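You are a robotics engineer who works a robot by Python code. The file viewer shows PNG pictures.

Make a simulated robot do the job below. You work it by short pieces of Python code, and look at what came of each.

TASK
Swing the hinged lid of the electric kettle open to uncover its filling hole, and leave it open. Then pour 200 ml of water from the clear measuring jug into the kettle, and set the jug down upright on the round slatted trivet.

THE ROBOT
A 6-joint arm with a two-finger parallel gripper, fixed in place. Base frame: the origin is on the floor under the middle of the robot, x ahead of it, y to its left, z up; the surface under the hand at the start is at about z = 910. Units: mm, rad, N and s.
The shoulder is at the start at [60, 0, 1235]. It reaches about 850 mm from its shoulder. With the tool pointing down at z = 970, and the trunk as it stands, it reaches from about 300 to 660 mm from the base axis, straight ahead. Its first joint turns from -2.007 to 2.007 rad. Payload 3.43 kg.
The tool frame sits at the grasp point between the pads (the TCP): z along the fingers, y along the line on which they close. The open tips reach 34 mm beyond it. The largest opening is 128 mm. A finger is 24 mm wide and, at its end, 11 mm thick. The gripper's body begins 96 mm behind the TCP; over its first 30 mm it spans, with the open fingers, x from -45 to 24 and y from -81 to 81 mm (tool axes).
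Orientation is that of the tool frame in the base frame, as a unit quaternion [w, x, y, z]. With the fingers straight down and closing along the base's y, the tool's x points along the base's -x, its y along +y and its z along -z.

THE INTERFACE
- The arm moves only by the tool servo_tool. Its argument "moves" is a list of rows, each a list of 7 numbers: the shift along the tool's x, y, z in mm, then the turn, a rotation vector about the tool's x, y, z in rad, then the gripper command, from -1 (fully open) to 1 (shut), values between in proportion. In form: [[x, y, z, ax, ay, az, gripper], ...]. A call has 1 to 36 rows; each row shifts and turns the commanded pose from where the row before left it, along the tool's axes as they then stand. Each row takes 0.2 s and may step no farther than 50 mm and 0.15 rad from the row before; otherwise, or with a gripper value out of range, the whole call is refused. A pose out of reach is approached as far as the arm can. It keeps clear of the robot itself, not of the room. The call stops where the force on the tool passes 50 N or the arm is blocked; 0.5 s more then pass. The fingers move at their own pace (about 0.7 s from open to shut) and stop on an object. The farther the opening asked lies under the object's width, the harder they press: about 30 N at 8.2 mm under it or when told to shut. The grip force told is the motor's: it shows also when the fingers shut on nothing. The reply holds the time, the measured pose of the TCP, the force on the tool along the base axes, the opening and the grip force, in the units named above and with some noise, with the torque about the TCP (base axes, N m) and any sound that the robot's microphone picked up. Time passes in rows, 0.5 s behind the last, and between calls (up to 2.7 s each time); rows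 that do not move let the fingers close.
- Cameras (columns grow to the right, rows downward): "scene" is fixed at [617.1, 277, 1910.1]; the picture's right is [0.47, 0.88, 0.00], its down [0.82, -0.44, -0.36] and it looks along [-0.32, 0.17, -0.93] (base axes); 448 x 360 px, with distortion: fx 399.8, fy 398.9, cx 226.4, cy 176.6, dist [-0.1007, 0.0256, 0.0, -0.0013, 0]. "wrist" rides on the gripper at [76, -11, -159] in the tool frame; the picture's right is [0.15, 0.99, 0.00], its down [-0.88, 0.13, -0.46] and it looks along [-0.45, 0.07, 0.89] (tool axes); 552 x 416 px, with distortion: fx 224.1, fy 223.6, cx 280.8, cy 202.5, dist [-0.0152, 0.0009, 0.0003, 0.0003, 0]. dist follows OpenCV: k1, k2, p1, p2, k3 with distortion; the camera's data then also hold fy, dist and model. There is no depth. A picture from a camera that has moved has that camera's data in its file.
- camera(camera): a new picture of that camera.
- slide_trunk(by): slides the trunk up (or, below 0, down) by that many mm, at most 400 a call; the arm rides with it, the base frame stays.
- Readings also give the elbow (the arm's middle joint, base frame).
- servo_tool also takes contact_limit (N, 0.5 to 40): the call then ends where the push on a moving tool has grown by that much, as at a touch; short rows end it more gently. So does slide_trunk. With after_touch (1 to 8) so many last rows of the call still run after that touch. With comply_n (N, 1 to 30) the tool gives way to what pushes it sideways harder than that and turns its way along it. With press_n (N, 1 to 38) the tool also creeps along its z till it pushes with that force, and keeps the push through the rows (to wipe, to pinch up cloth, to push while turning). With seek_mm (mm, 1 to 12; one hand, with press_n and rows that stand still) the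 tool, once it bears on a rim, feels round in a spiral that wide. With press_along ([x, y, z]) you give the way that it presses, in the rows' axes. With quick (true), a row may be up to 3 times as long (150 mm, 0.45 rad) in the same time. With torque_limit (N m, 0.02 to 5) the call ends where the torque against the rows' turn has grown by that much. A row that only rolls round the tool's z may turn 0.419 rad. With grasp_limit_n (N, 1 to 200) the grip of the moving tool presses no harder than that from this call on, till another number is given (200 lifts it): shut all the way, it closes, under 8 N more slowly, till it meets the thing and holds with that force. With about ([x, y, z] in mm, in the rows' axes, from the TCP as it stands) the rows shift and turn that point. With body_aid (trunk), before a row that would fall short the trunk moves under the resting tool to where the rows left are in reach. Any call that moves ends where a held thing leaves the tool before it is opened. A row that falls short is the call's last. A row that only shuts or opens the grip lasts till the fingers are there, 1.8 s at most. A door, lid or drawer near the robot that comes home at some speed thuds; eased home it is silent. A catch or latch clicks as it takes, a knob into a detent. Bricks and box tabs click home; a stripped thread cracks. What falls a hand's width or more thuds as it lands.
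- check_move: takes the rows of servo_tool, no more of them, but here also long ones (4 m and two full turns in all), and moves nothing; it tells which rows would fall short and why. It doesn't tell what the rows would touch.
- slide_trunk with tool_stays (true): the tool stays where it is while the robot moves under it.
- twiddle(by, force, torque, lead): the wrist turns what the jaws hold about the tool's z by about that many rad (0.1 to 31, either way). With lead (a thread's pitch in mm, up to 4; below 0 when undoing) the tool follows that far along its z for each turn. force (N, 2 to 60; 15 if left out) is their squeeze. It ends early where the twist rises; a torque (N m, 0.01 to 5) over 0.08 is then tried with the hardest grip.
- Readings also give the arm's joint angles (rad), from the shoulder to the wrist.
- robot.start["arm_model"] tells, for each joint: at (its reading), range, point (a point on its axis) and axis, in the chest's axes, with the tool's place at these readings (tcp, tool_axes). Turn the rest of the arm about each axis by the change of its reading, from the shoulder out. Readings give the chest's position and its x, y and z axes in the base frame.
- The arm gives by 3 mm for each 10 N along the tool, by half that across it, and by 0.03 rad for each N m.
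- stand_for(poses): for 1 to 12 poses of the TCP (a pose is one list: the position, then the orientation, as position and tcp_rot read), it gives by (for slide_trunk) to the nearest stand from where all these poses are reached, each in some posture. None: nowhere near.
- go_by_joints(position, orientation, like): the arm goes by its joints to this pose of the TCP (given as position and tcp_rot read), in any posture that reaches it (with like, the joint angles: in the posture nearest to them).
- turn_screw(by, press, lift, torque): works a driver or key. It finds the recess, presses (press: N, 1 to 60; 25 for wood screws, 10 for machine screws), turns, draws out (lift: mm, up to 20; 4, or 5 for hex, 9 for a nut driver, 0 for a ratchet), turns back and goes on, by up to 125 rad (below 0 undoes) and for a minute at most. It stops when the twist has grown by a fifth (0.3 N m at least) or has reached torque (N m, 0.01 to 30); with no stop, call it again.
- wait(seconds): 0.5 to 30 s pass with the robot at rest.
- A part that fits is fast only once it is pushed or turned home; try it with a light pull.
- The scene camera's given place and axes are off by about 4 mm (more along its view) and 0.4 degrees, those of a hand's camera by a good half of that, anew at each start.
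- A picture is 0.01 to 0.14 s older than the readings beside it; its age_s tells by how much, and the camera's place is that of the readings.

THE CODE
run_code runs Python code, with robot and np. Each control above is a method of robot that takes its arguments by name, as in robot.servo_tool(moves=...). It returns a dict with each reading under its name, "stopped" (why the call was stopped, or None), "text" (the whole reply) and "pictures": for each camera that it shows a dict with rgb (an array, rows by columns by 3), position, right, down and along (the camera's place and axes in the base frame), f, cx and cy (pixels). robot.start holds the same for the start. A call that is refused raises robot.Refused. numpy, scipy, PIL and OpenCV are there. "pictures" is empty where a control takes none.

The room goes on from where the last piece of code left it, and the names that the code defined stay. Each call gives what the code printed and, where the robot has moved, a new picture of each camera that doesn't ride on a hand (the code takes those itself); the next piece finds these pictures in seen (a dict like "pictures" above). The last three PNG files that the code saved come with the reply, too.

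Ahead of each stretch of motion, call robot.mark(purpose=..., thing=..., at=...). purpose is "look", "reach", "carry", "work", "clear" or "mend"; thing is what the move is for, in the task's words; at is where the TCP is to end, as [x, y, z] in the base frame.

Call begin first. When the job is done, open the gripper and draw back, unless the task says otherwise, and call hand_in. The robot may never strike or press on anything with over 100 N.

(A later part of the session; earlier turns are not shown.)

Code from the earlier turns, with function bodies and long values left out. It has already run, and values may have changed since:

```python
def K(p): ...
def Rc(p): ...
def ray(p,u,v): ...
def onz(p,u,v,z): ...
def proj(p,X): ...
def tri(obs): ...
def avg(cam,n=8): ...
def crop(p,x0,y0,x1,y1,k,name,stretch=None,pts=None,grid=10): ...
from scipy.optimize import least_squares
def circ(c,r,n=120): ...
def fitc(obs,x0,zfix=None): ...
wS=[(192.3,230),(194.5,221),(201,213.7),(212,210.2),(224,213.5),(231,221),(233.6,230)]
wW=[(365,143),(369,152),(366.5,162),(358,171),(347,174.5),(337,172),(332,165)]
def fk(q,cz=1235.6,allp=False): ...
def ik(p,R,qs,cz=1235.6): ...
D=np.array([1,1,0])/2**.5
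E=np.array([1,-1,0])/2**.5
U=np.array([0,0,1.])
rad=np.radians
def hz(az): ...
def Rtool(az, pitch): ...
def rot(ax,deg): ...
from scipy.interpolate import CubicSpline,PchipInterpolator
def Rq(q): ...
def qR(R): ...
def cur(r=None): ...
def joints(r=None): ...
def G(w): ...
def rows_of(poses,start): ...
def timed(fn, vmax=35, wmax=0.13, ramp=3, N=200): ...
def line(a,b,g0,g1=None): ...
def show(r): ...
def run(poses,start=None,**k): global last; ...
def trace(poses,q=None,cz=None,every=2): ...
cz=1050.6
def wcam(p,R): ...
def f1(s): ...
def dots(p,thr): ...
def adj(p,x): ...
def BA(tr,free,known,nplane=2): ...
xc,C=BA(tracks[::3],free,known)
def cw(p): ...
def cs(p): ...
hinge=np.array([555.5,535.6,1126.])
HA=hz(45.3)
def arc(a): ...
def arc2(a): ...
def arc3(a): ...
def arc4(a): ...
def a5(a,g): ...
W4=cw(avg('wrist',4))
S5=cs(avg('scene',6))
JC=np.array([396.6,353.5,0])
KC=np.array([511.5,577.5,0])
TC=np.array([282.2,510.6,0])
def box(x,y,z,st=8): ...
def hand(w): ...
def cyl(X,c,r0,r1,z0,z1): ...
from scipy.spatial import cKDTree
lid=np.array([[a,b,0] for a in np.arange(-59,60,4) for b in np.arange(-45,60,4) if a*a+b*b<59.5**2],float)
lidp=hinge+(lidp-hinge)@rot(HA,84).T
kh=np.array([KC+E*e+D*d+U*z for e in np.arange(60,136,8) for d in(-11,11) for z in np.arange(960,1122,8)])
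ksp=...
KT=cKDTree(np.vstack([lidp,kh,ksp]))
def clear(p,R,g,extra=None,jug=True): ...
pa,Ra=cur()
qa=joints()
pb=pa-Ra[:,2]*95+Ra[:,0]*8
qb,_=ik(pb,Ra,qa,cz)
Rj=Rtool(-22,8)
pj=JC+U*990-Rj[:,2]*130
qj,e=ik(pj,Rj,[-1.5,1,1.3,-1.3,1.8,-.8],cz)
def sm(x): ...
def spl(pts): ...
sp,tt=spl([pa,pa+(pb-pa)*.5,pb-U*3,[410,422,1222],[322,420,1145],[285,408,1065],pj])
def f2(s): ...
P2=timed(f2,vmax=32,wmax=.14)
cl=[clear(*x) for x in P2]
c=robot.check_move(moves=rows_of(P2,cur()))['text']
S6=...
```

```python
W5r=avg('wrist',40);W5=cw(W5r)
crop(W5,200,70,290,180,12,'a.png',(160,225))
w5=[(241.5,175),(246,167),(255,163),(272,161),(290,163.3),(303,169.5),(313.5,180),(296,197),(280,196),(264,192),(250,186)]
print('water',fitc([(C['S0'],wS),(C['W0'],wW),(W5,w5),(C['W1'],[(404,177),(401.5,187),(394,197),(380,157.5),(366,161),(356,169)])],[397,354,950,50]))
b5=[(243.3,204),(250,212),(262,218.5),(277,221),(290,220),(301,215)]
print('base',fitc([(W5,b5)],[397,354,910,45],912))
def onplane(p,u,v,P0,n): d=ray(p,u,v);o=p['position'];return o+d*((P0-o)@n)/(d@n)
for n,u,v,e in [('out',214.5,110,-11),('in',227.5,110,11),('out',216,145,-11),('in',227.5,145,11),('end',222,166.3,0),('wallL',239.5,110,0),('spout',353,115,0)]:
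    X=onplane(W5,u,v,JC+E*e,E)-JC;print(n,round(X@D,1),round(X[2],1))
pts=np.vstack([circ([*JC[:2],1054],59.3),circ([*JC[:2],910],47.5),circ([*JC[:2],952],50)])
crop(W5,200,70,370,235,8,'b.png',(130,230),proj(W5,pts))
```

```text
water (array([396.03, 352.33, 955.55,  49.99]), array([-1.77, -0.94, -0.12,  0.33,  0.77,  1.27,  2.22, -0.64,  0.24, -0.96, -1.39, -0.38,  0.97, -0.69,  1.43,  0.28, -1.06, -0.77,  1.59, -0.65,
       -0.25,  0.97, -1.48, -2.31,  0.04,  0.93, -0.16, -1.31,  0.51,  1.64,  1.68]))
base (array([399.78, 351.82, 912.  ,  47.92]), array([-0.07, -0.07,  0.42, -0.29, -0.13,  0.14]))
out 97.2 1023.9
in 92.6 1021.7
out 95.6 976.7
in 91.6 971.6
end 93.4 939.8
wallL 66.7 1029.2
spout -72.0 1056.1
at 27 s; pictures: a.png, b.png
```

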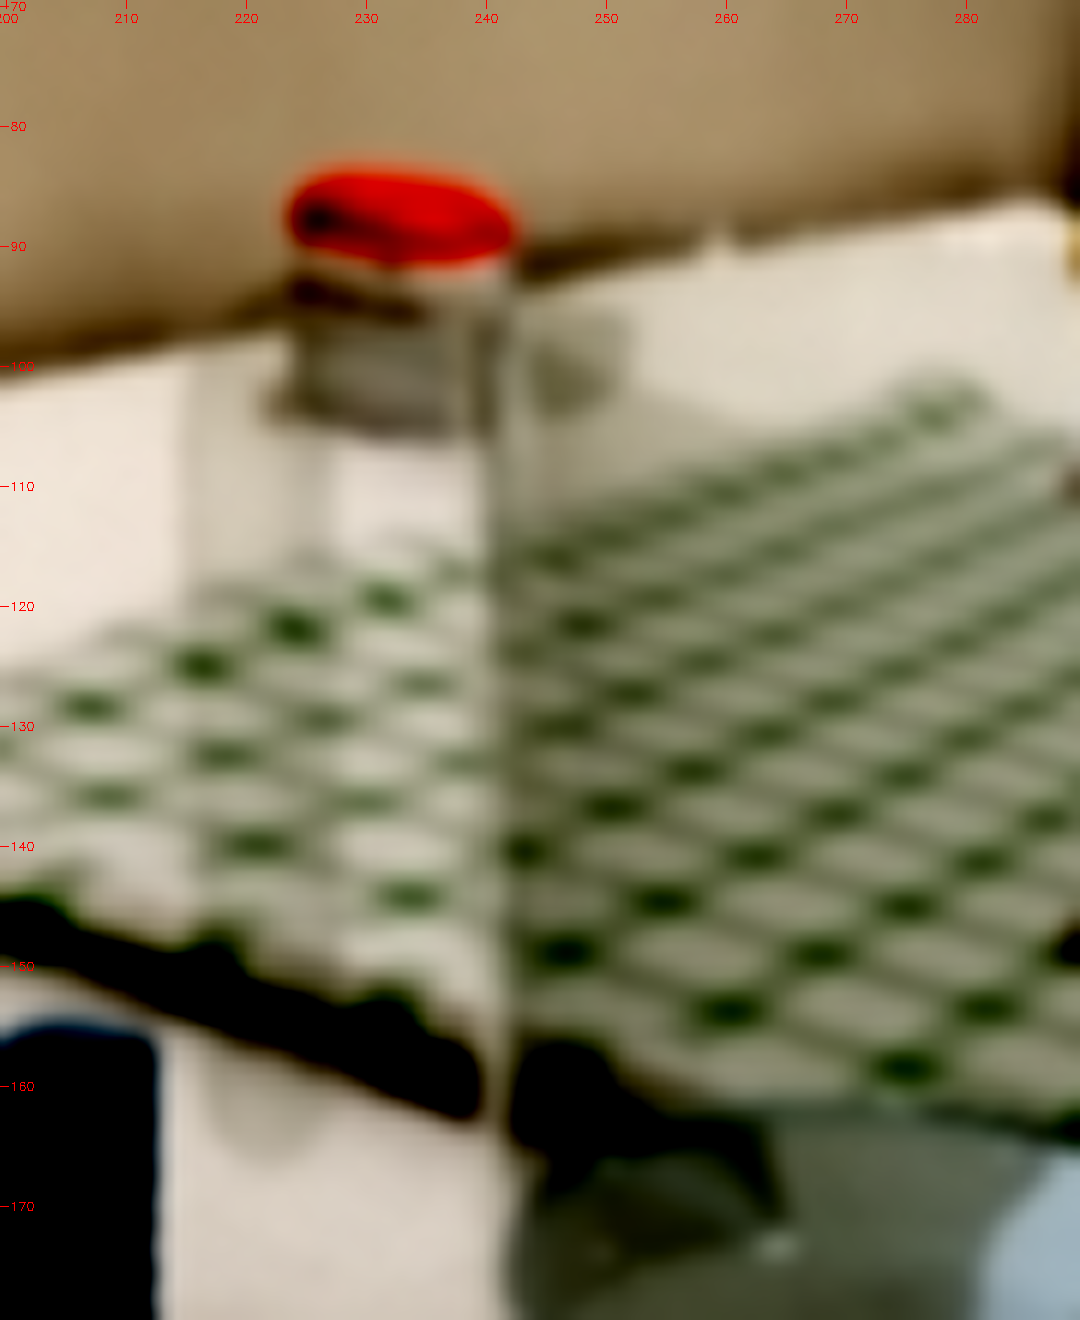

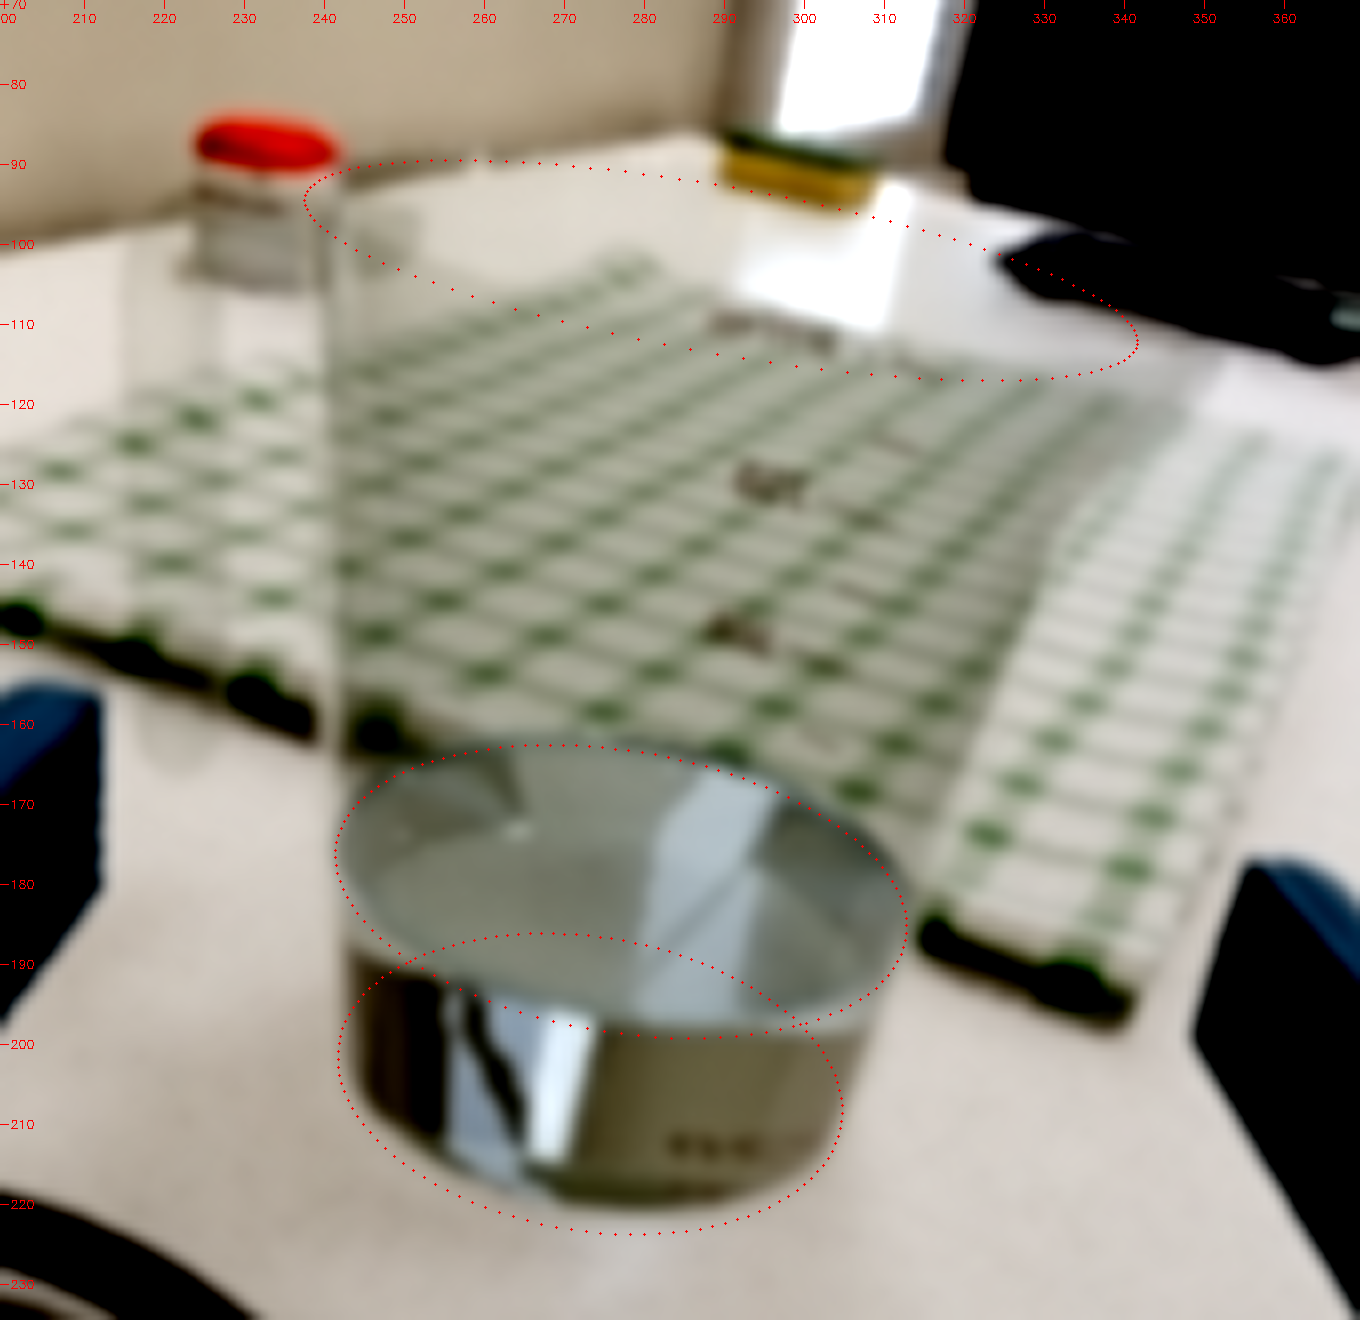

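```python
JC=np.array([396.3,352.5,0])
kS=[(306.5,204),(308.5,196),(314,189.5),(320,186),(352,194),(356.5,200.5),(359,208),(358.7,216)]
print('kettle hole',fitc([(S6,kS)],[511,577,1123,55],1123))
pa,Ra=cur();qa=joints()
Rg=Rtool(-39,3);pg=JC+U*985-Rg[:,2]*8
def f3(s):
    u=sm(s/.8)*.6+.4*min(1,s/.8);R=Rtool(-22-17*u,8-5*s);p=JC+U*(990-5*s)-R[:,2]*(130-122*s)
    return p,R,-1
P3=timed(f3,vmax=18,wmax=.08,ramp=2);qg=trace(P3,every=1)
hp=np.array([JC+D*d+E*e+U*z for d in(90,99) for e in(-11,0,11) for z in np.arange(940,1045,3)]+[JC+D*d+E*e+U*1032 for d in np.arange(58,99,3) for e in(-11,0,11)]);HT=cKDTree(hp)
for p,R,g in P3: print(p.round(),clear(p,R,g),HT.query(p+hand(128)@R.T)[0].min().round())
print(robot.check_move(moves=rows_of(P3,cur()))['text'])
lip=JC+U*1056-D*71
jugp=np.vstack([circ([*JC[:2],z],np.interp(z,[910,1056],[50,59.5]),40) for z in np.linspace(910,1056,15)]+[hp,[lip]]);jt=(jugp-pg)@Rg
for psi in(-45,-52,-60):
  for th,lz in((45,1185),(60,1168),(75,1158)):
    Q=rot(hz(psi+90),th)@rot(U,psi-225);L=KC+U*lz-hz(psi)*(12 if th>50 else 40);p=L+Q@(pg-lip)
    print(psi,th,p.round(),*ik(p,Q@Rg,[-1.1,1,1,-2.2,.6,.5],cz),clear(p,Q@Rg,G(108),jt,False))
for az in(0,15,30):
    R=Rtool(az,3);p=TC+U*1001-R[:,2]*8;print(az,*ik(p,R,[-1.5,1,1.5,-2,1,-.5],cz),clear(p,R,-1,None,False),ik(p-R[:,2]*110,R,[-1.5,1,1.5,-2,1,-.5],cz))
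```

```text
kettle hole (array([ 513.04,  577.1 , 1123.  ,   55.16]), array([-0.59,  0.6 ,  0.23, -0.18, -0.39, -0.  ,  0.39, -0.06]))
0 [ 283.  400. 1007.] [-1.59  0.86  1.45 -1.19  1.77 -0.76] 0.0 dq 0.01 wrist [  53.  495. 1040.]
1 [ 297.  398. 1003.] [-1.55  0.89  1.42 -1.2   1.78 -0.77] 0.0 dq 0.04 wrist [  70.  501. 1034.]
2 [313. 396. 999.] [-1.51  0.94  1.35 -1.2   1.8  -0.79] 0.0 dq 0.07 wrist [  92.  511. 1028.]
3 [330. 393. 996.] [-1.46  0.99  1.26 -1.21  1.84 -0.82] 0.0 dq 0.08 wrist [ 116.  522. 1022.]
4 [345. 388. 993.] [-1.42  1.04  1.18 -1.21  1.87 -0.84] 0.0 dq 0.08 wrist [ 140.  530. 1016.]
5 [360. 380. 990.] [-1.38  1.07  1.13 -1.22  1.89 -0.86] 0.0 dq 0.05 wrist [ 162.  533. 1010.]
6 [374. 370. 988.] [-1.35  1.08  1.14 -1.23  1.89 -0.85] 0.0 dq 0.03 wrist [ 180.  528. 1005.]
7 [385. 361. 986.] [-1.32  1.07  1.18 -1.24  1.87 -0.83] 0.0 dq 0.04 wrist [ 191.  519. 1000.]
8 [390. 358. 985.] [-1.31  1.06  1.2  -1.25  1.86 -0.82] 0.0 dq 0.02 wrist [195. 515. 999.]
[ 283.  400. 1007.] {'kettle': 134, 'lid': 187, 'triv': 48, 'table': 65, 'jug': 52} 102.0
[ 297.  398. 1003.] {'kettle': 123, 'lid': 183, 'triv': 43, 'table': 60, 'jug': 41} 87.0
[313. 396. 999.] {'kettle': 112, 'lid': 175, 'triv': 39, 'table': 56, 'jug': 30} 70.0
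[330. 393. 996.] {'kettle': 103, 'lid': 169, 'triv': 34, 'table': 51, 'jug': 21} 54.0
[345. 388. 993.] {'kettle': 97, 'lid': 162, 'triv': 30, 'table': 47, 'jug': 13} 36.0
[360. 380. 990.] {'kettle': 90, 'lid': 157, 'triv': 26, 'table': 43, 'jug': 9} 19.0
[374. 370. 988.] {'kettle': 89, 'lid': 154, 'triv': 22, 'table': 39, 'jug': 8} 15.0
[385. 361. 986.] {'kettle': 89, 'lid': 151, 'triv': 20, 'table': 37, 'jug': 8} 13.0
[390. 358. 985.] {'kettle': 89, 'lid': 150, 'triv': 19, 'table': 36, 'jug': 8} 14.0
every row is in reach
-45 45 [ 407.  671. 1185.] [-1.19  0.7   1.26 -2.51  0.51  0.2 ] 3.6809825049797855e-13 {'kettle': 28, 'lid': 15, 'triv': 163, 'table': 180}
-45 60 [ 429.  648. 1193.] [-1.14  0.66  1.32 -2.62  0.53  0.57] 3.7120723984460786e-13 {'kettle': 14, 'lid': 6, 'triv': 164, 'table': 181}
-45 75 [ 436.  641. 1208.] [-1.13  0.64  1.32 -2.61  0.54  0.81] 4.776973726830075e-13 {'kettle': 19, 'lid': 15, 'triv': 177, 'table': 194}
-52 45 [ 419.  683. 1185.] [-1.23  0.81  1.06 -2.17  0.56 -0.13] 1.9775691192316332e-13 {'kettle': 28, 'lid': 12, 'triv': 163, 'table': 180}
-52 60 [ 439.  658. 1193.] [-1.18  0.74  1.17 -2.3   0.58  0.26] 2.2789559075516563e-13 {'kettle': 14, 'lid': 3, 'triv': 164, 'table': 181}
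-52 75 [ 445.  650. 1208.] [-1.18  0.72  1.17 -2.3   0.6   0.51] 9.029317976663395e-14 {'kettle': 19, 'lid': 14, 'triv': 177, 'table': 194}
-60 45 [ 435.  694. 1185.] [-1.26  0.99  0.72 -1.82  0.65 -0.5 ] 5.704139286816902e-13 {'kettle': 28, 'lid': 13, 'triv': 163, 'table': 180}
-60 60 [ 451.  667. 1193.] [-1.23  0.88  0.92 -1.99  0.67 -0.06] 4.0427547851423107e-13 {'kettle': 14, 'lid': 5, 'triv': 164, 'table': 181}
-60 75 [ 455.  659. 1208.] [-1.22  0.86  0.94 -2.    0.69  0.21] 3.907478975536692e-13 {'kettle': 19, 'lid': 13, 'triv': 177, 'table': 194}
0 [-1.64  0.96  1.34 -1.48  1.59 -0.83] 1.7594862244865855e-13 {'kettle': 129, 'lid': 163, 'triv': 38, 'table': 52} (array([-1.85,  1.01,  1.22, -1.36,  1.76, -0.88]), np.float64(4.318230264187682e-13))
15 [-1.63  0.79  1.71 -1.7   1.41 -0.64] 1.6514105457159608e-13 {'kettle': 146, 'lid': 179, 'triv': 38, 'table': 52} (array([-1.88,  0.75,  1.75, -1.5 ,  1.56, -0.63]), np.float64(5.858348664617445e-13))
30 [-1.58  0.65  2.   -2.01  1.29 -0.44] 3.5444730559306545e-13 {'kettle': 132, 'lid': 183, 'triv': 38, 'table': 52} (array([-1.86,  0.56,  2.17, -1.77,  1.43, -0.4 ]), np.float64(1.98146418908297e-10))
at 27 s; pictures: scene
```

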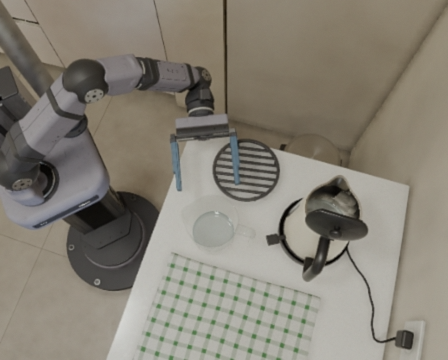

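```python
robot.mark(purpose='reach',thing='clear measuring jug',at=pg.round().tolist())
run(P3)
W6r=avg('wrist',30);W6=cw(W6r);pW6=cur()
pts=np.vstack([circ([*JC[:2],1056],59.3),circ([*JC[:2],915],47),circ([*JC[:2],955.5],50)])
crop(W6,150,40,430,280,6,'a.png',(60,235),proj(W6,pts),grid=20)
S7=cs(avg('scene',8));crop(S7,160,170,280,280,9,'b.png',(60,200))
```

```text
time_s: 29.4
position: [389.9, 356.4, 987.4]
tcp_rot: [0.228, 0.686, -0.242, 0.648]
contact_force: [0.4, 0.9, 0.1]
torque: [-0.02, -0.03, 0.0]
width: 127.9
finger_force: 0.0
joint angles: [-1.314, 1.054, 0.0, 1.204, -1.248, 1.854, -0.824]
elbow: [129.4, 265.3, 1165.0]
joints allow a turn about the tool's z of: [3.84, -2.094]
chest position: [0.8, 0.1, 1050.9]
at 29 s; pictures: scene, a.png, b.png
```

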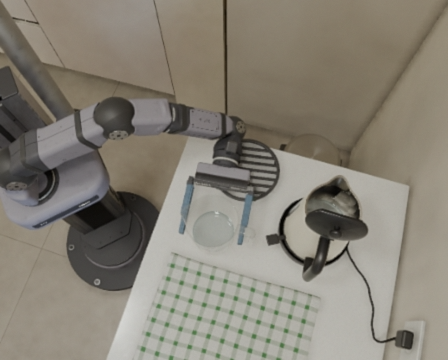

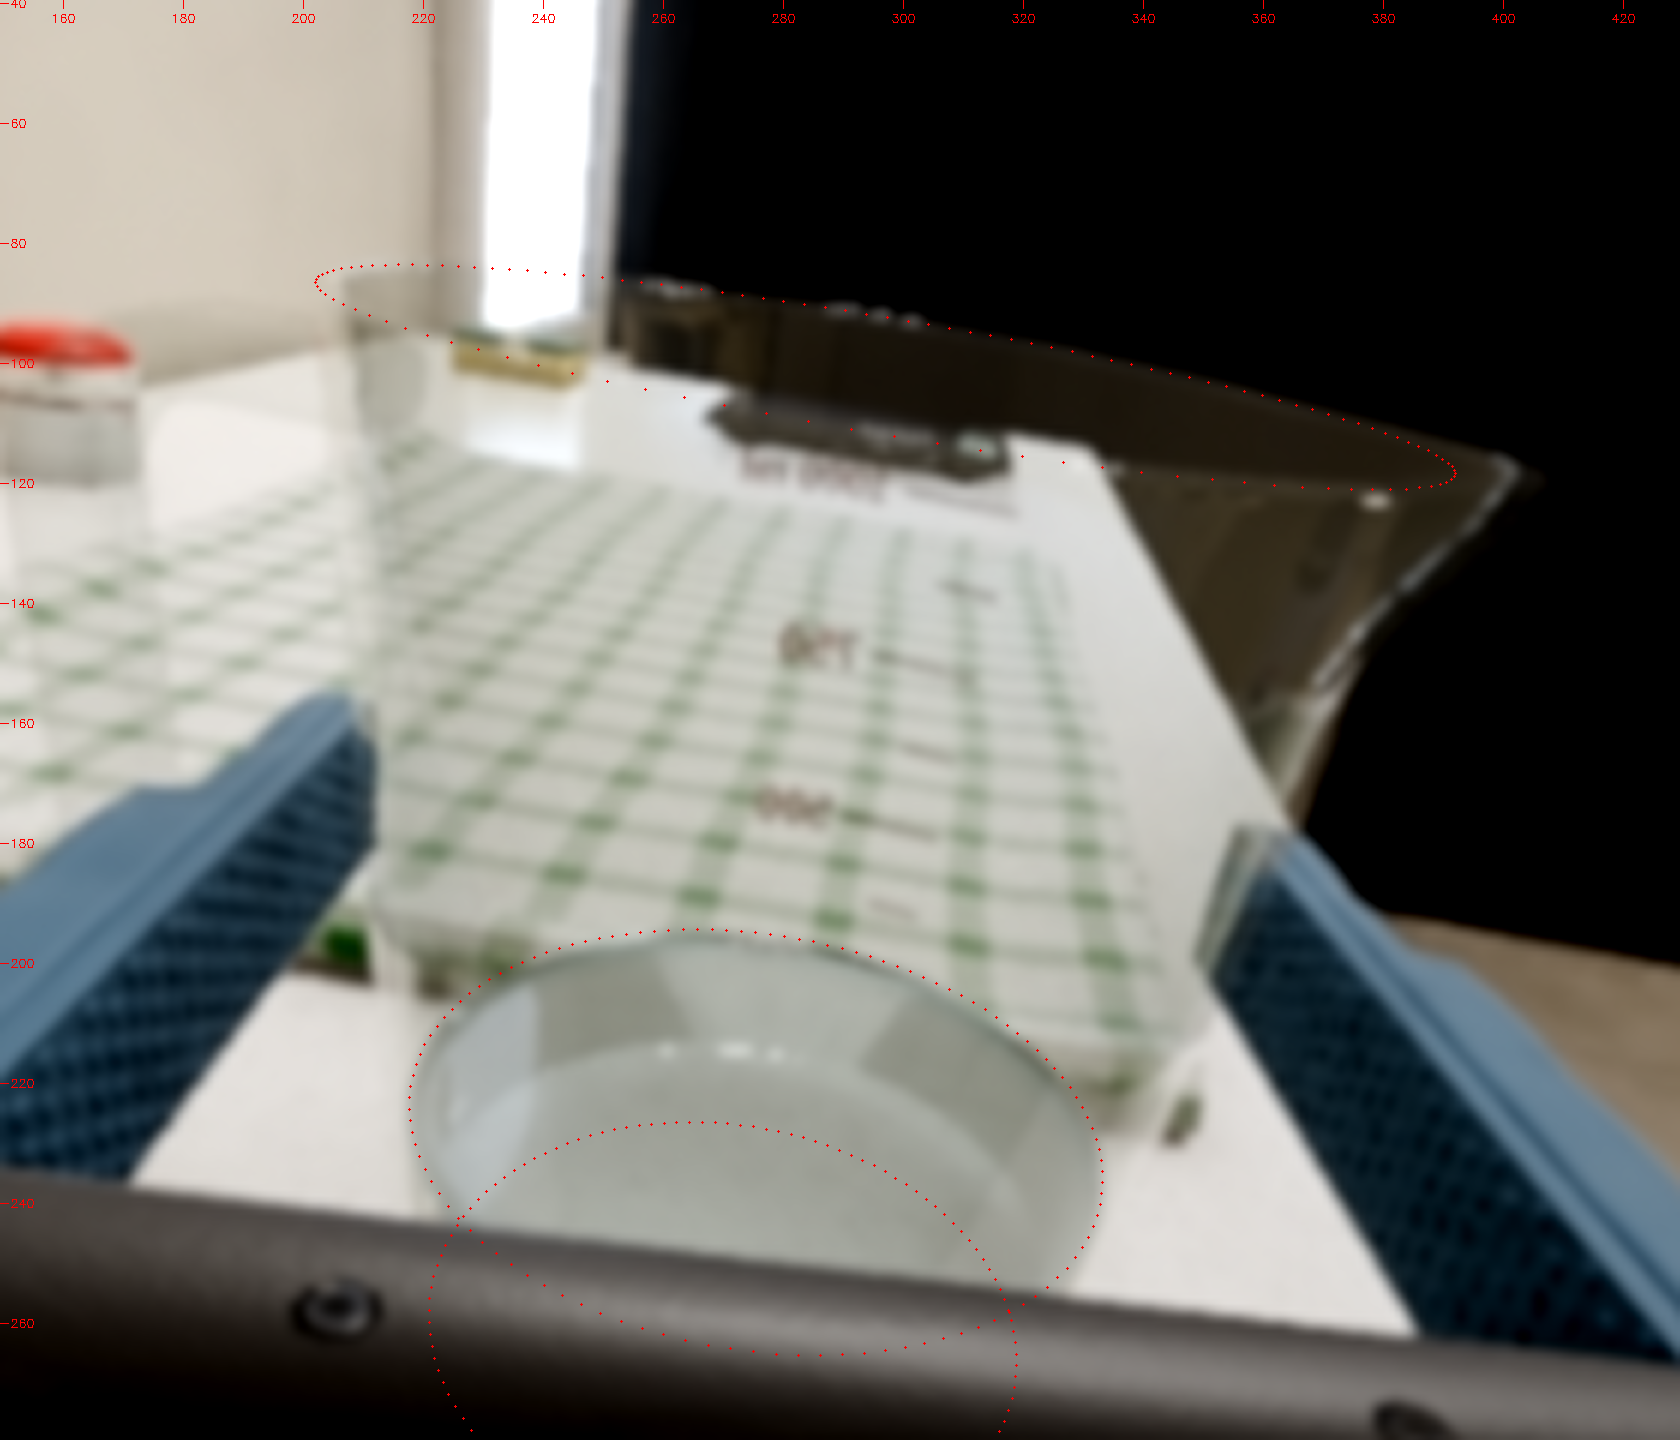

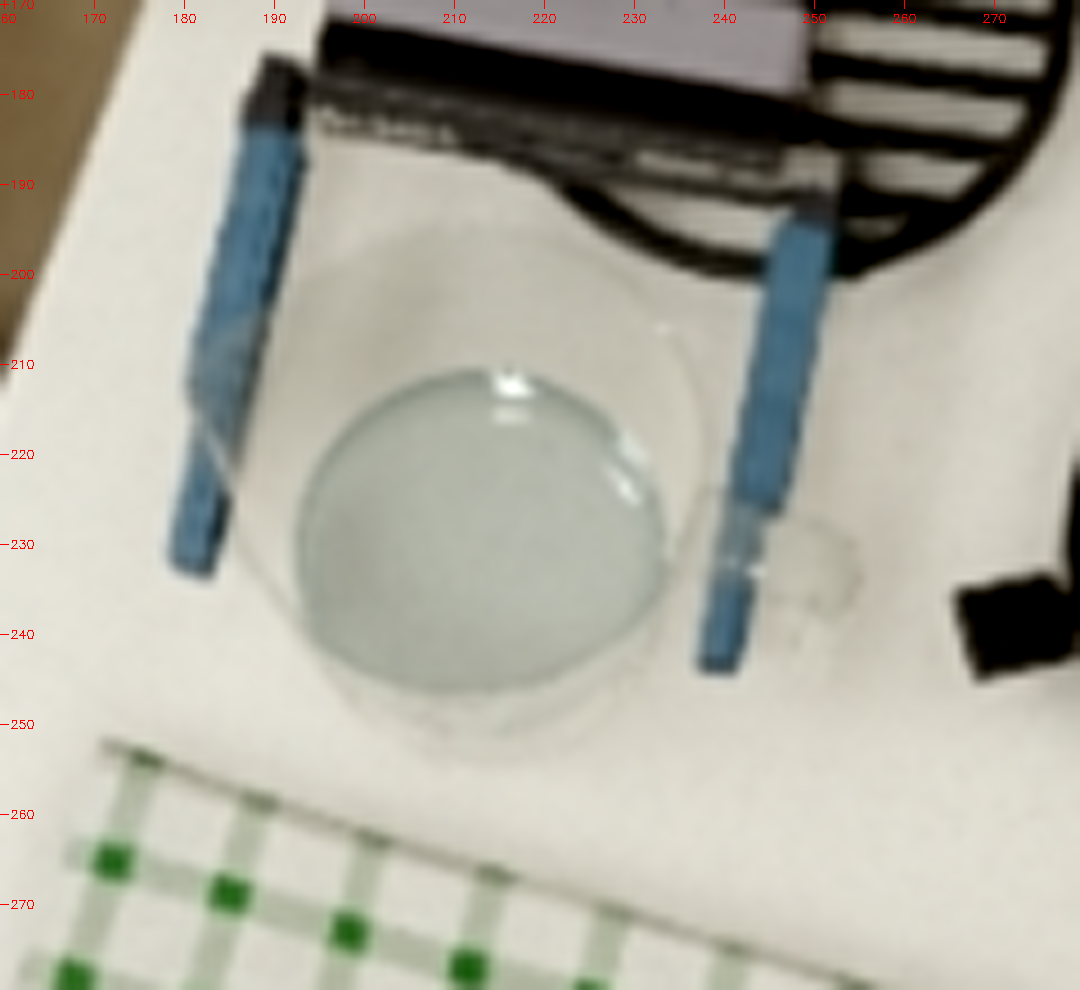

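```python
from scipy.optimize import brentq
def farwall(p,u,v,rf,c=None):
    c=JC if c is None else c
    d=ray(p,u,v);o=p['position'];t0=((c-o)[:2]@d[:2])/(d[:2]@d[:2])
    t=brentq(lambda t:np.linalg.norm((o+d*t-c)[:2])-rf((o+d*t)[2]),t0,t0+200);return o+d*t
ro=lambda z:52+(z-955.5)*.0726
for n,u,v in[(1000,310,123.2),(875,311,137.8),(750,303.5,150.7),(625,304,165),(500,297,176.8),(375,298,191)]:
    X=farwall(W6,u,v,ro);print(n,X)
crop(W6,265,105,335,210,13,'a.png',(130,215),grid=5)
crop(W6,335,95,420,190,13,'b.png',(30,130),grid=5)
crop(W6,205,180,355,265,10,'c.png',(130,215),grid=5)
```

```text
1000 [ 426.64  303.54 1032.68]
875 [ 422.73  302.34 1020.21]
750 [ 426.05  305.39 1006.73]
625 [422.42 304.4  993.13]
500 [425.69 307.53 979.25]
375 [421.45 306.25 964.47]
at 29 s; pictures: a.png, b.png, c.png
```

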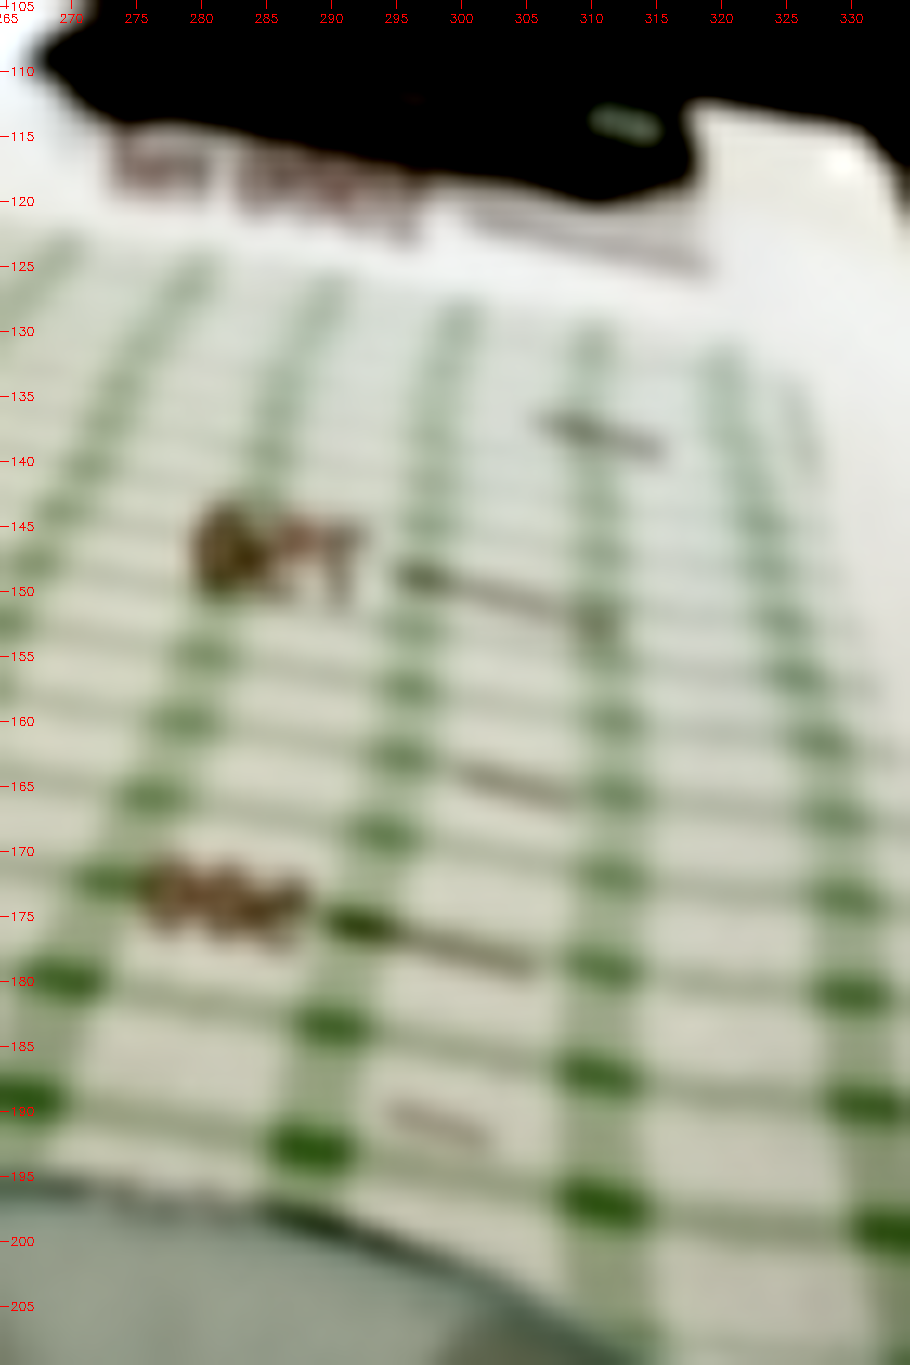

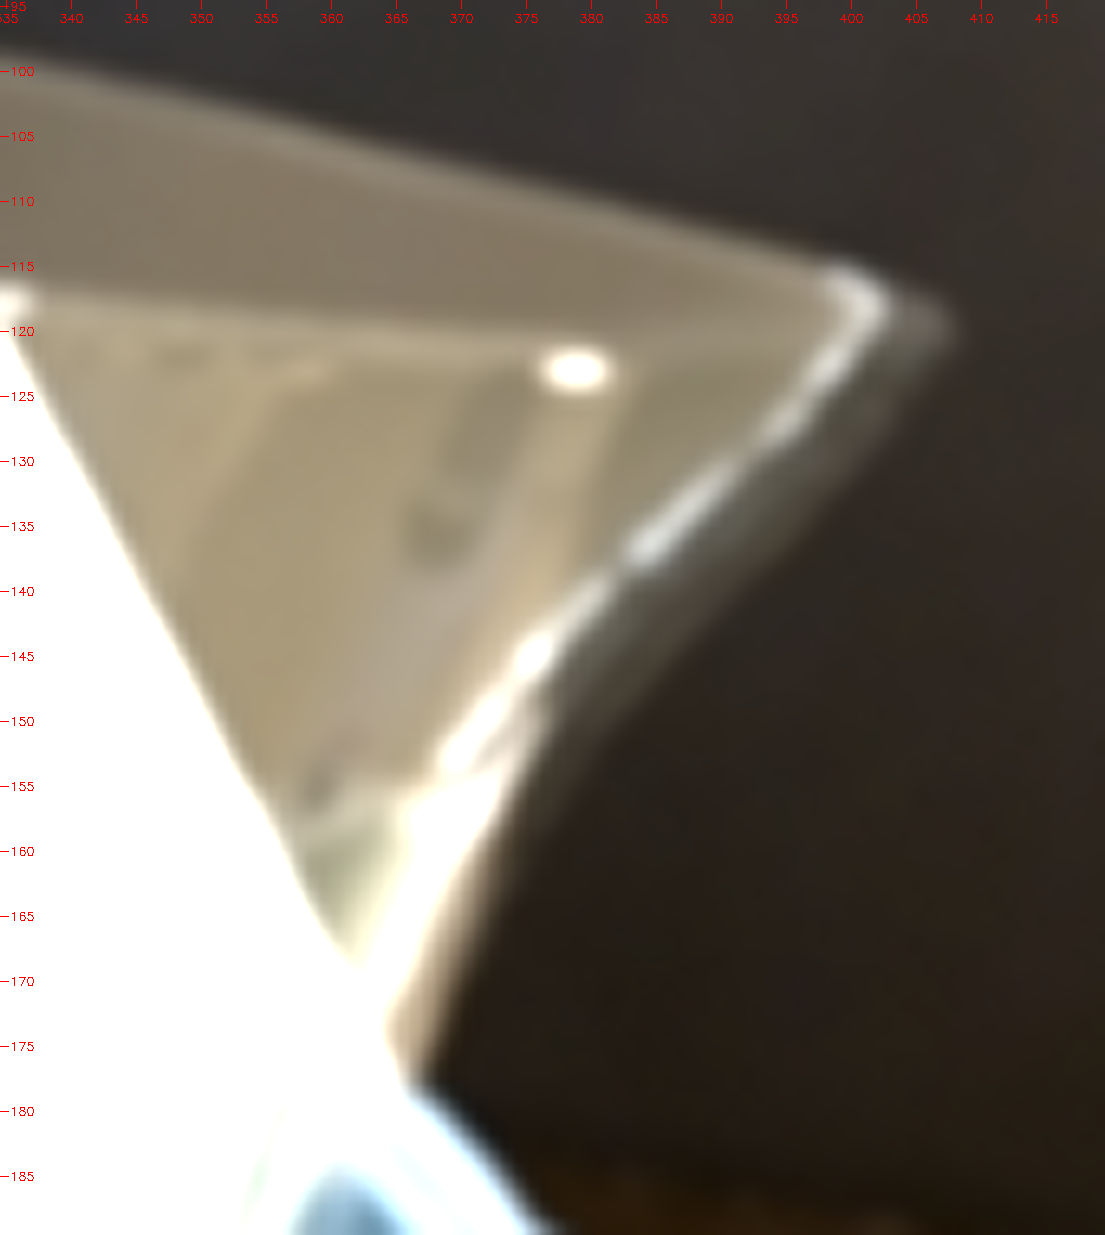

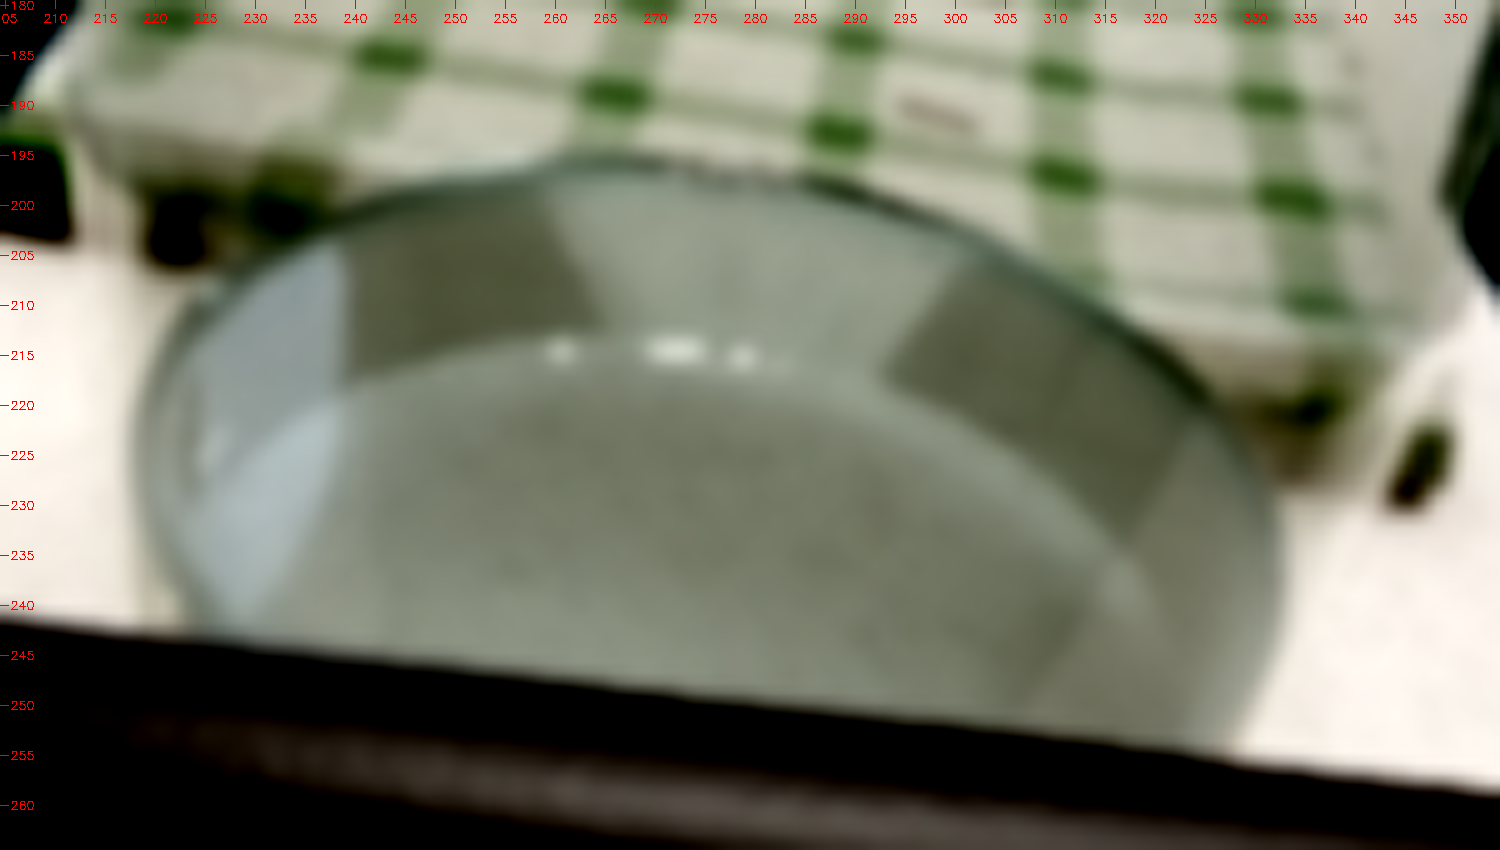

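```python
mk=[(1000,1032.68),(875,1020.21),(750,1006.73),(625,993.13),(500,979.25),(375,964.47)]
kk=.073
def Vz(z,z0,r0): h=z-z0;return np.pi*(r0*r0*h+r0*kk*h*h+kk*kk*h**3/3)/1000
s_=least_squares(lambda x:[Vz(z,*x)-v for v,z in mk],[915,48]);z0,r0=s_.x;print(s_.x,s_.fun)
ri=lambda z:r0+kk*(z-z0)
for u,v in[(235,202),(250,196.6),(265,194.8),(280,196),(292,199.3),(305,205.2),(318,214)]:
    X=farwall(W6,u,v,ri);print(X,Vz(X[2],z0,r0).round())
for u,v in[(408,119),(401,118),(400,130),(390,141),(381,151),(374,161),(367,177)]:
    X=onplane(W6,u,v,JC,E)-JC;print('spout',round(X@D,1),round(X[2],1))
print('tip',onz(S7,180.4,211.5,1055)-JC)
robot.mark(purpose='reach',thing='clear measuring jug',at=pg.round().tolist())
last=robot.servo_tool(moves=[[-2,-.5,0,0,0,0,G(114)],[0,0,0,0,0,0,G(105)],[0,0,0,0,0,0,1]]);show(last)
W7r=avg('wrist',20);W7=cw(W7r);pW7=cur()
crop(W7,150,40,430,280,6,'a.png',(30,235),proj(W7,pts),grid=20)
# volume model in the jug frame: s toward the spout, l sideways, h = z as it stood
gs,gl,gh=np.meshgrid(np.arange(-60,72,1.)+.5,np.arange(0,60,1.)+.5,np.arange(z0,1055.5,1.)+.5,indexing='ij')
ang=np.abs(np.arctan2(gl,gs));rr=ri(gh)+10*np.clip((gh-1020)/35,0,1)*np.clip(1-ang/rad(40),0,1)**1.3
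m=np.hypot(gs,gl)<rr;VS,VH=gs[m],gh[m]
def Vlev(th,s,h):
    t=rad(th);d=(-s*np.sin(t)+h*np.cos(t))-(-VS*np.sin(t)+VH*np.cos(t));return np.clip(d+.5,0,1).sum()*2/1000
for th in range(52,84,2):print(th,round(Vlev(th,68,1055)),round(Vlev(th,55.8,1022)),round(Vlev(th,58,1055.5)))
```

```text
[916.15  47.94] [-0.28  1.88 -1.46 -1.33  0.91  0.29]
[444.84 366.98 953.31] 284.0
[446.86 348.58 954.08] 290.0
[442.91 332.41 954.61] 294.0
[434.18 318.73 954.57] 294.0
[424.02 310.05 953.83] 288.0
[409.87 303.74 952.73] 279.0
[392.13 302.12 951.91] 273.0
spout -72.9 1055.6
spout -68.4 1055.4
spout -70.7 1048.1
spout -67.1 1040.0
spout -63.8 1032.3
spout -61.6 1024.4
spout -60.9 1011.5
tip [ -47.65  -50.77 1055.  ]
time_s: 30.4
position: [390.8, 356.2, 986.3]
tcp_rot: [0.228, 0.685, -0.242, 0.648]
contact_force: [1.1, -0.4, 4.5]
mean force: [0.58, 0.06, 4.03]
torque: [-0.01, 0.11, -0.06]
width: 118.3
finger_force: 30.1
joint angles: [-1.314, 1.058, 0.0, 1.203, -1.25, 1.854, -0.822]
elbow: [129.8, 266.2, 1167.7]
joints allow a turn about the tool's z of: [3.84, -2.094]
chest position: [0.5, 0.0, 1050.9]
52 434 298 552
54 387 269 508
56 342 242 463
58 298 216 418
60 257 192 374
62 217 169 332
64 181 147 292
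66 147 126 253
68 116 107 217
70 88 89 183
72 63 73 150
74 41 57 120
76 24 44 93
78 10 32 68
80 2 21 45
82 0 13 27
at 30 s; pictures: scene, a.png
```

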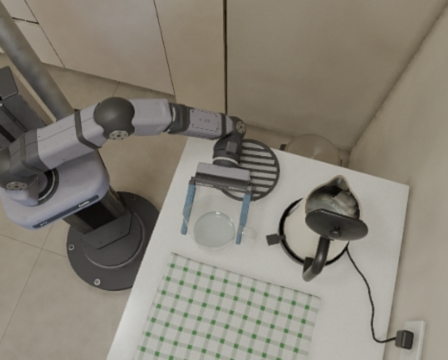

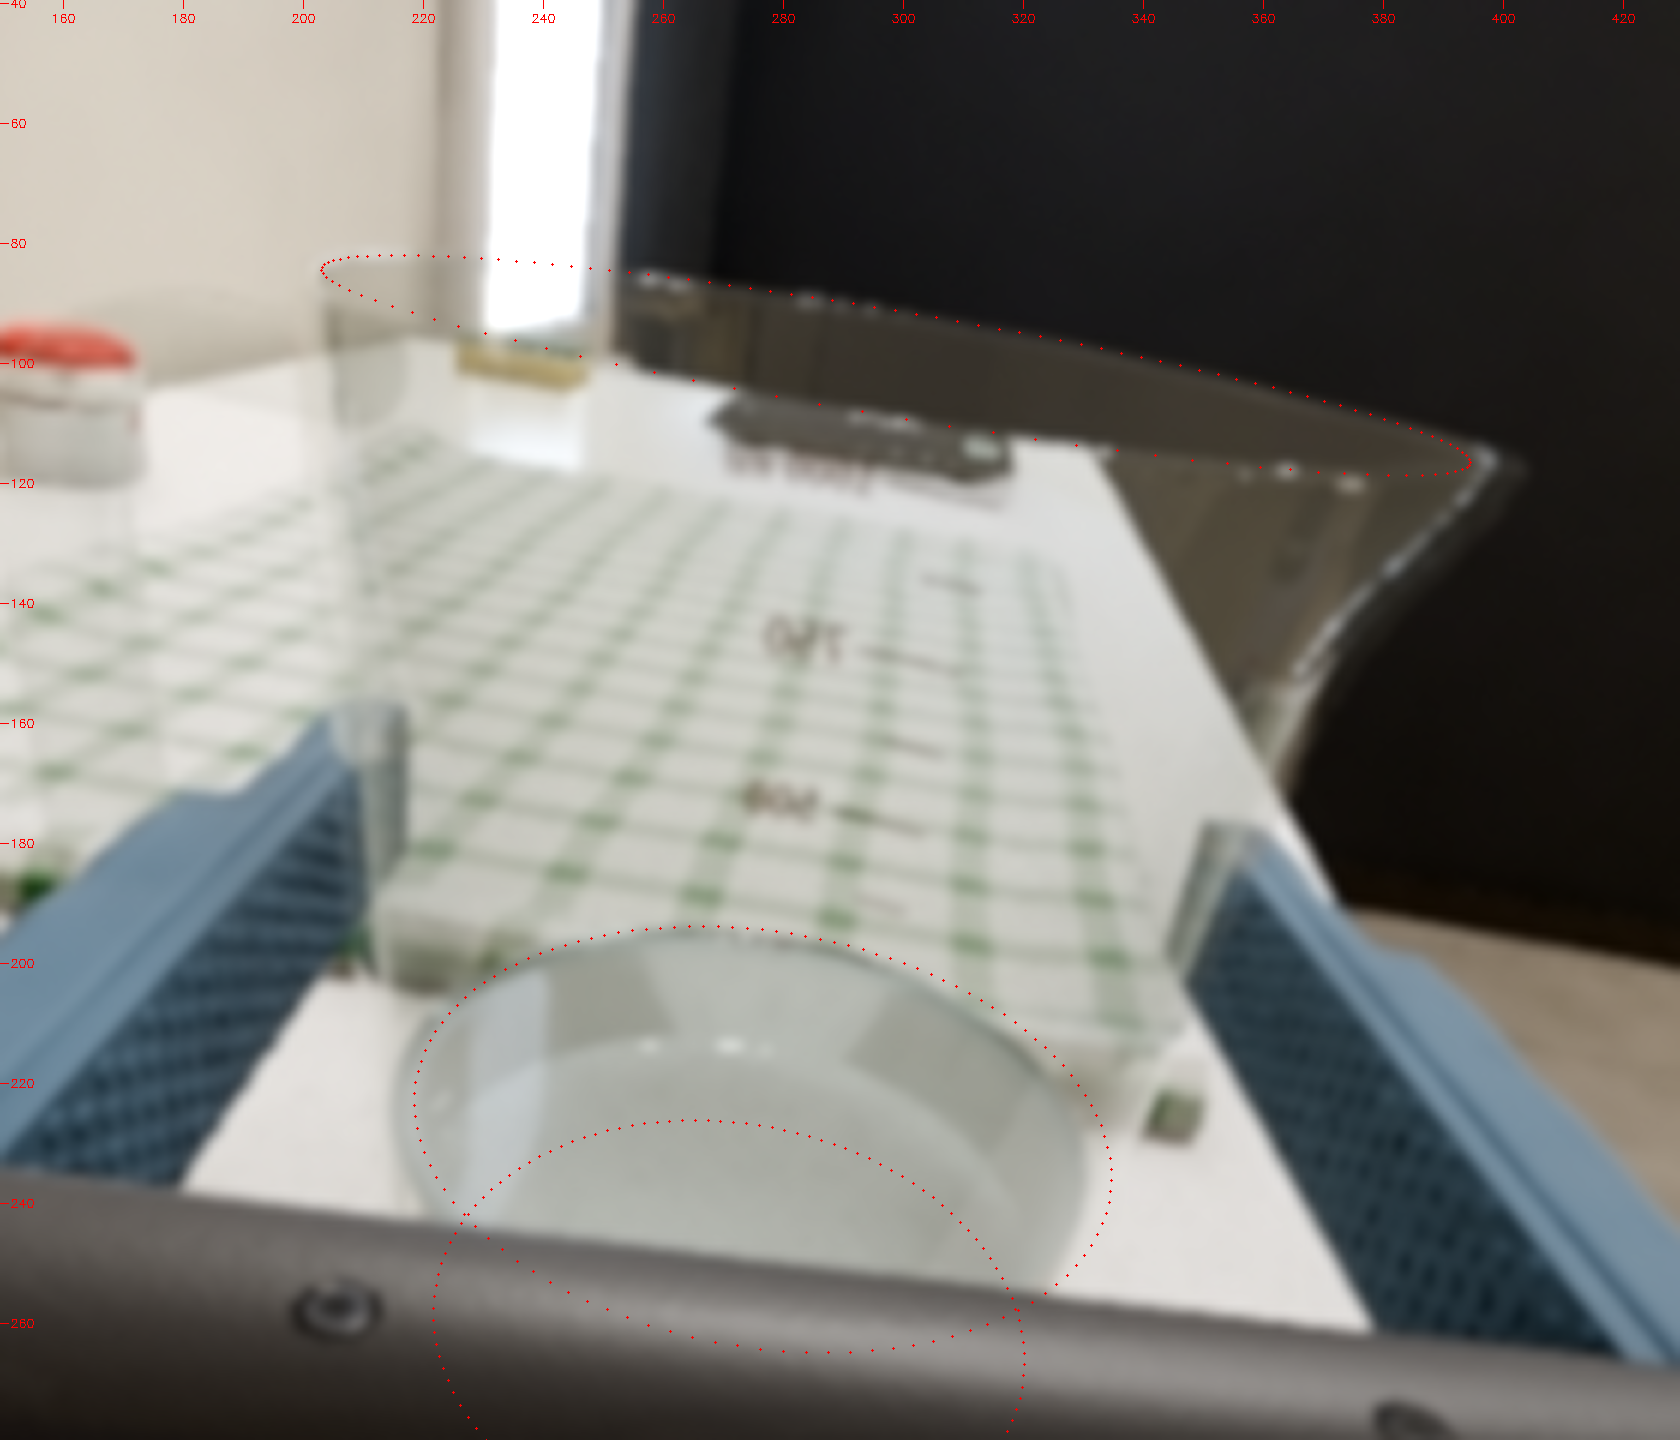

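```python
w6=[(219,231),(217.7,223),(220,214),(226,207.5),(235,202),(250,196.6),(265,194.8),(280,196),(292,199.3),(305,205.2),(318,214),(327,222.5),(332.5,233),(332.7,243),(328.5,254)]
mku=[(1000,310,123.2),(875,311,137.8),(750,303.5,150.5),(625,304,165),(500,297,176.8),(375,298.5,191)]
def fj(x):
    cx,cy,zw,z0_,r0_=x;c=np.array([cx,cy,0]);rf=lambda z:r0_+kk*(z-z0_)
    r=[np.linalg.norm((onz(W6,u,v,zw)-c)[:2])-rf(zw) for u,v in w6]
    r+=[.5*(np.linalg.norm((onz(W5,u,v,zw)-c)[:2])-rf(zw)) for u,v in w5]+[.5*(np.linalg.norm((onz(C['S0'],u,v,zw)-c)[:2])-rf(zw)) for u,v in wS]
    r+=[(Vz(farwall(W6,u,v,lambda z:rf(z)+4.5,c)[2],z0_,r0_)-V)/3 for V,u,v in mku];return r
s_=least_squares(fj,[396.3,352.5,955,915,48]);print(s_.x,np.round(s_.fun,1));print('V0',Vz(s_.x[2],*s_.x[3:]))
z0,r0=s_.x[3:];zw0=s_.x[2]
pG,RG=cur();JG=np.array([*s_.x[:2],0]);yv=RG[:,1]*[1,1,0];JG=JG-yv*((JG-pG)@yv);print('jug in hand',JG,(JG+U*pG[2]-pG)@RG)
SD=hz(225.5);LD=np.cross(U,SD)
Jw=lambda s,l,h:JG+np.outer(s,SD)+np.outer(l,LD)+np.outer(h,U)   # jug coords -> world as it stood
lip=Jw([72],[0],[1055.5])[0]
jugp=np.vstack([circ([*JG[:2],z],ri(z)+5,48) for z in np.linspace(910,1056,25)]+[hp,Jw([73,70.7,67,64],[0]*4,[1056,1048,1040,1032])]);jt=(jugp-pG)@RG
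KC=np.array([512.5,577,0]);PSI=-52
def pour(th,s,z):
    Q=rot(hz(PSI+90),th)@rot(U,PSI-225.5);return KC+U*z+hz(PSI)*s+Q@(pG-lip),Q@RG,1
for th,s,z in((30,-55,1200),(40,-35,1195),(50,-15,1187),(56,-6,1180),(62,-5,1173),(68,-5,1166),(74,-5,1160)):
    p,R,g=pour(th,s,z);print(th,p.round(),*ik(p,R,[-1.1,1,1,-2.2,.6,.5],cz),clear(p,R,G(118),jt,False))
```

```text
[396.72 352.63 954.16 913.58  47.39] [-0.9 -0.6 -0.1 -0.6 -1.1 -0.2  0.9  0.9 -0.4 -2.  -2.4 -1.   0.1  0.6  2.   0.3  0.2 -0.   0.6  1.9  0.7  0.4 -0.2 -1.7 -2.2 -0.9 -0.7 -0.1  0.3
  0.4  0.4  0.4  0.6 -0.5  0.3 -0.2 -0.6  0.3  0.7]
V0 304.615504027207
jug in hand [396.13 351.9    0.  ] [ 0.38 -0.    6.84]
30 [ 414.  692. 1176.] [-1.24  0.84  1.01 -2.06  0.54 -0.49] 3.133556800657504e-13 {'kettle': 30, 'lid': 9, 'triv': 169, 'table': 174}
40 [ 425.  678. 1188.] [-1.22  0.79  1.07 -2.14  0.53 -0.24] 8.97074152026581e-13 {'kettle': 22, 'lid': 5, 'triv': 171, 'table': 186}
50 [ 437.  663. 1197.] [-1.19  0.74  1.13 -2.23  0.54  0.01] 4.699654175672951e-13 {'kettle': 15, 'lid': 6, 'triv': 173, 'table': 190}
56 [ 444.  654. 1200.] [-1.17  0.72  1.17 -2.28  0.55  0.16] 3.6884498019936437e-13 {'kettle': 12, 'lid': 5, 'triv': 173, 'table': 190}
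62 [ 446.  651. 1203.] [-1.17  0.72  1.17 -2.29  0.56  0.28] 1.7088909776048965e-13 {'kettle': 13, 'lid': 6, 'triv': 174, 'table': 191}
68 [ 448.  648. 1206.] [-1.16  0.72  1.18 -2.3   0.57  0.4 ] 1.896977101333532e-13 {'kettle': 13, 'lid': 6, 'triv': 176, 'table': 193}
74 [ 451.  645. 1209.] [-1.16  0.71  1.19 -2.31  0.58  0.51] 3.7081652239116483e-13 {'kettle': 14, 'lid': 9, 'triv': 180, 'table': 197}
at 30 s; pictures: none, as the robot has not moved
```

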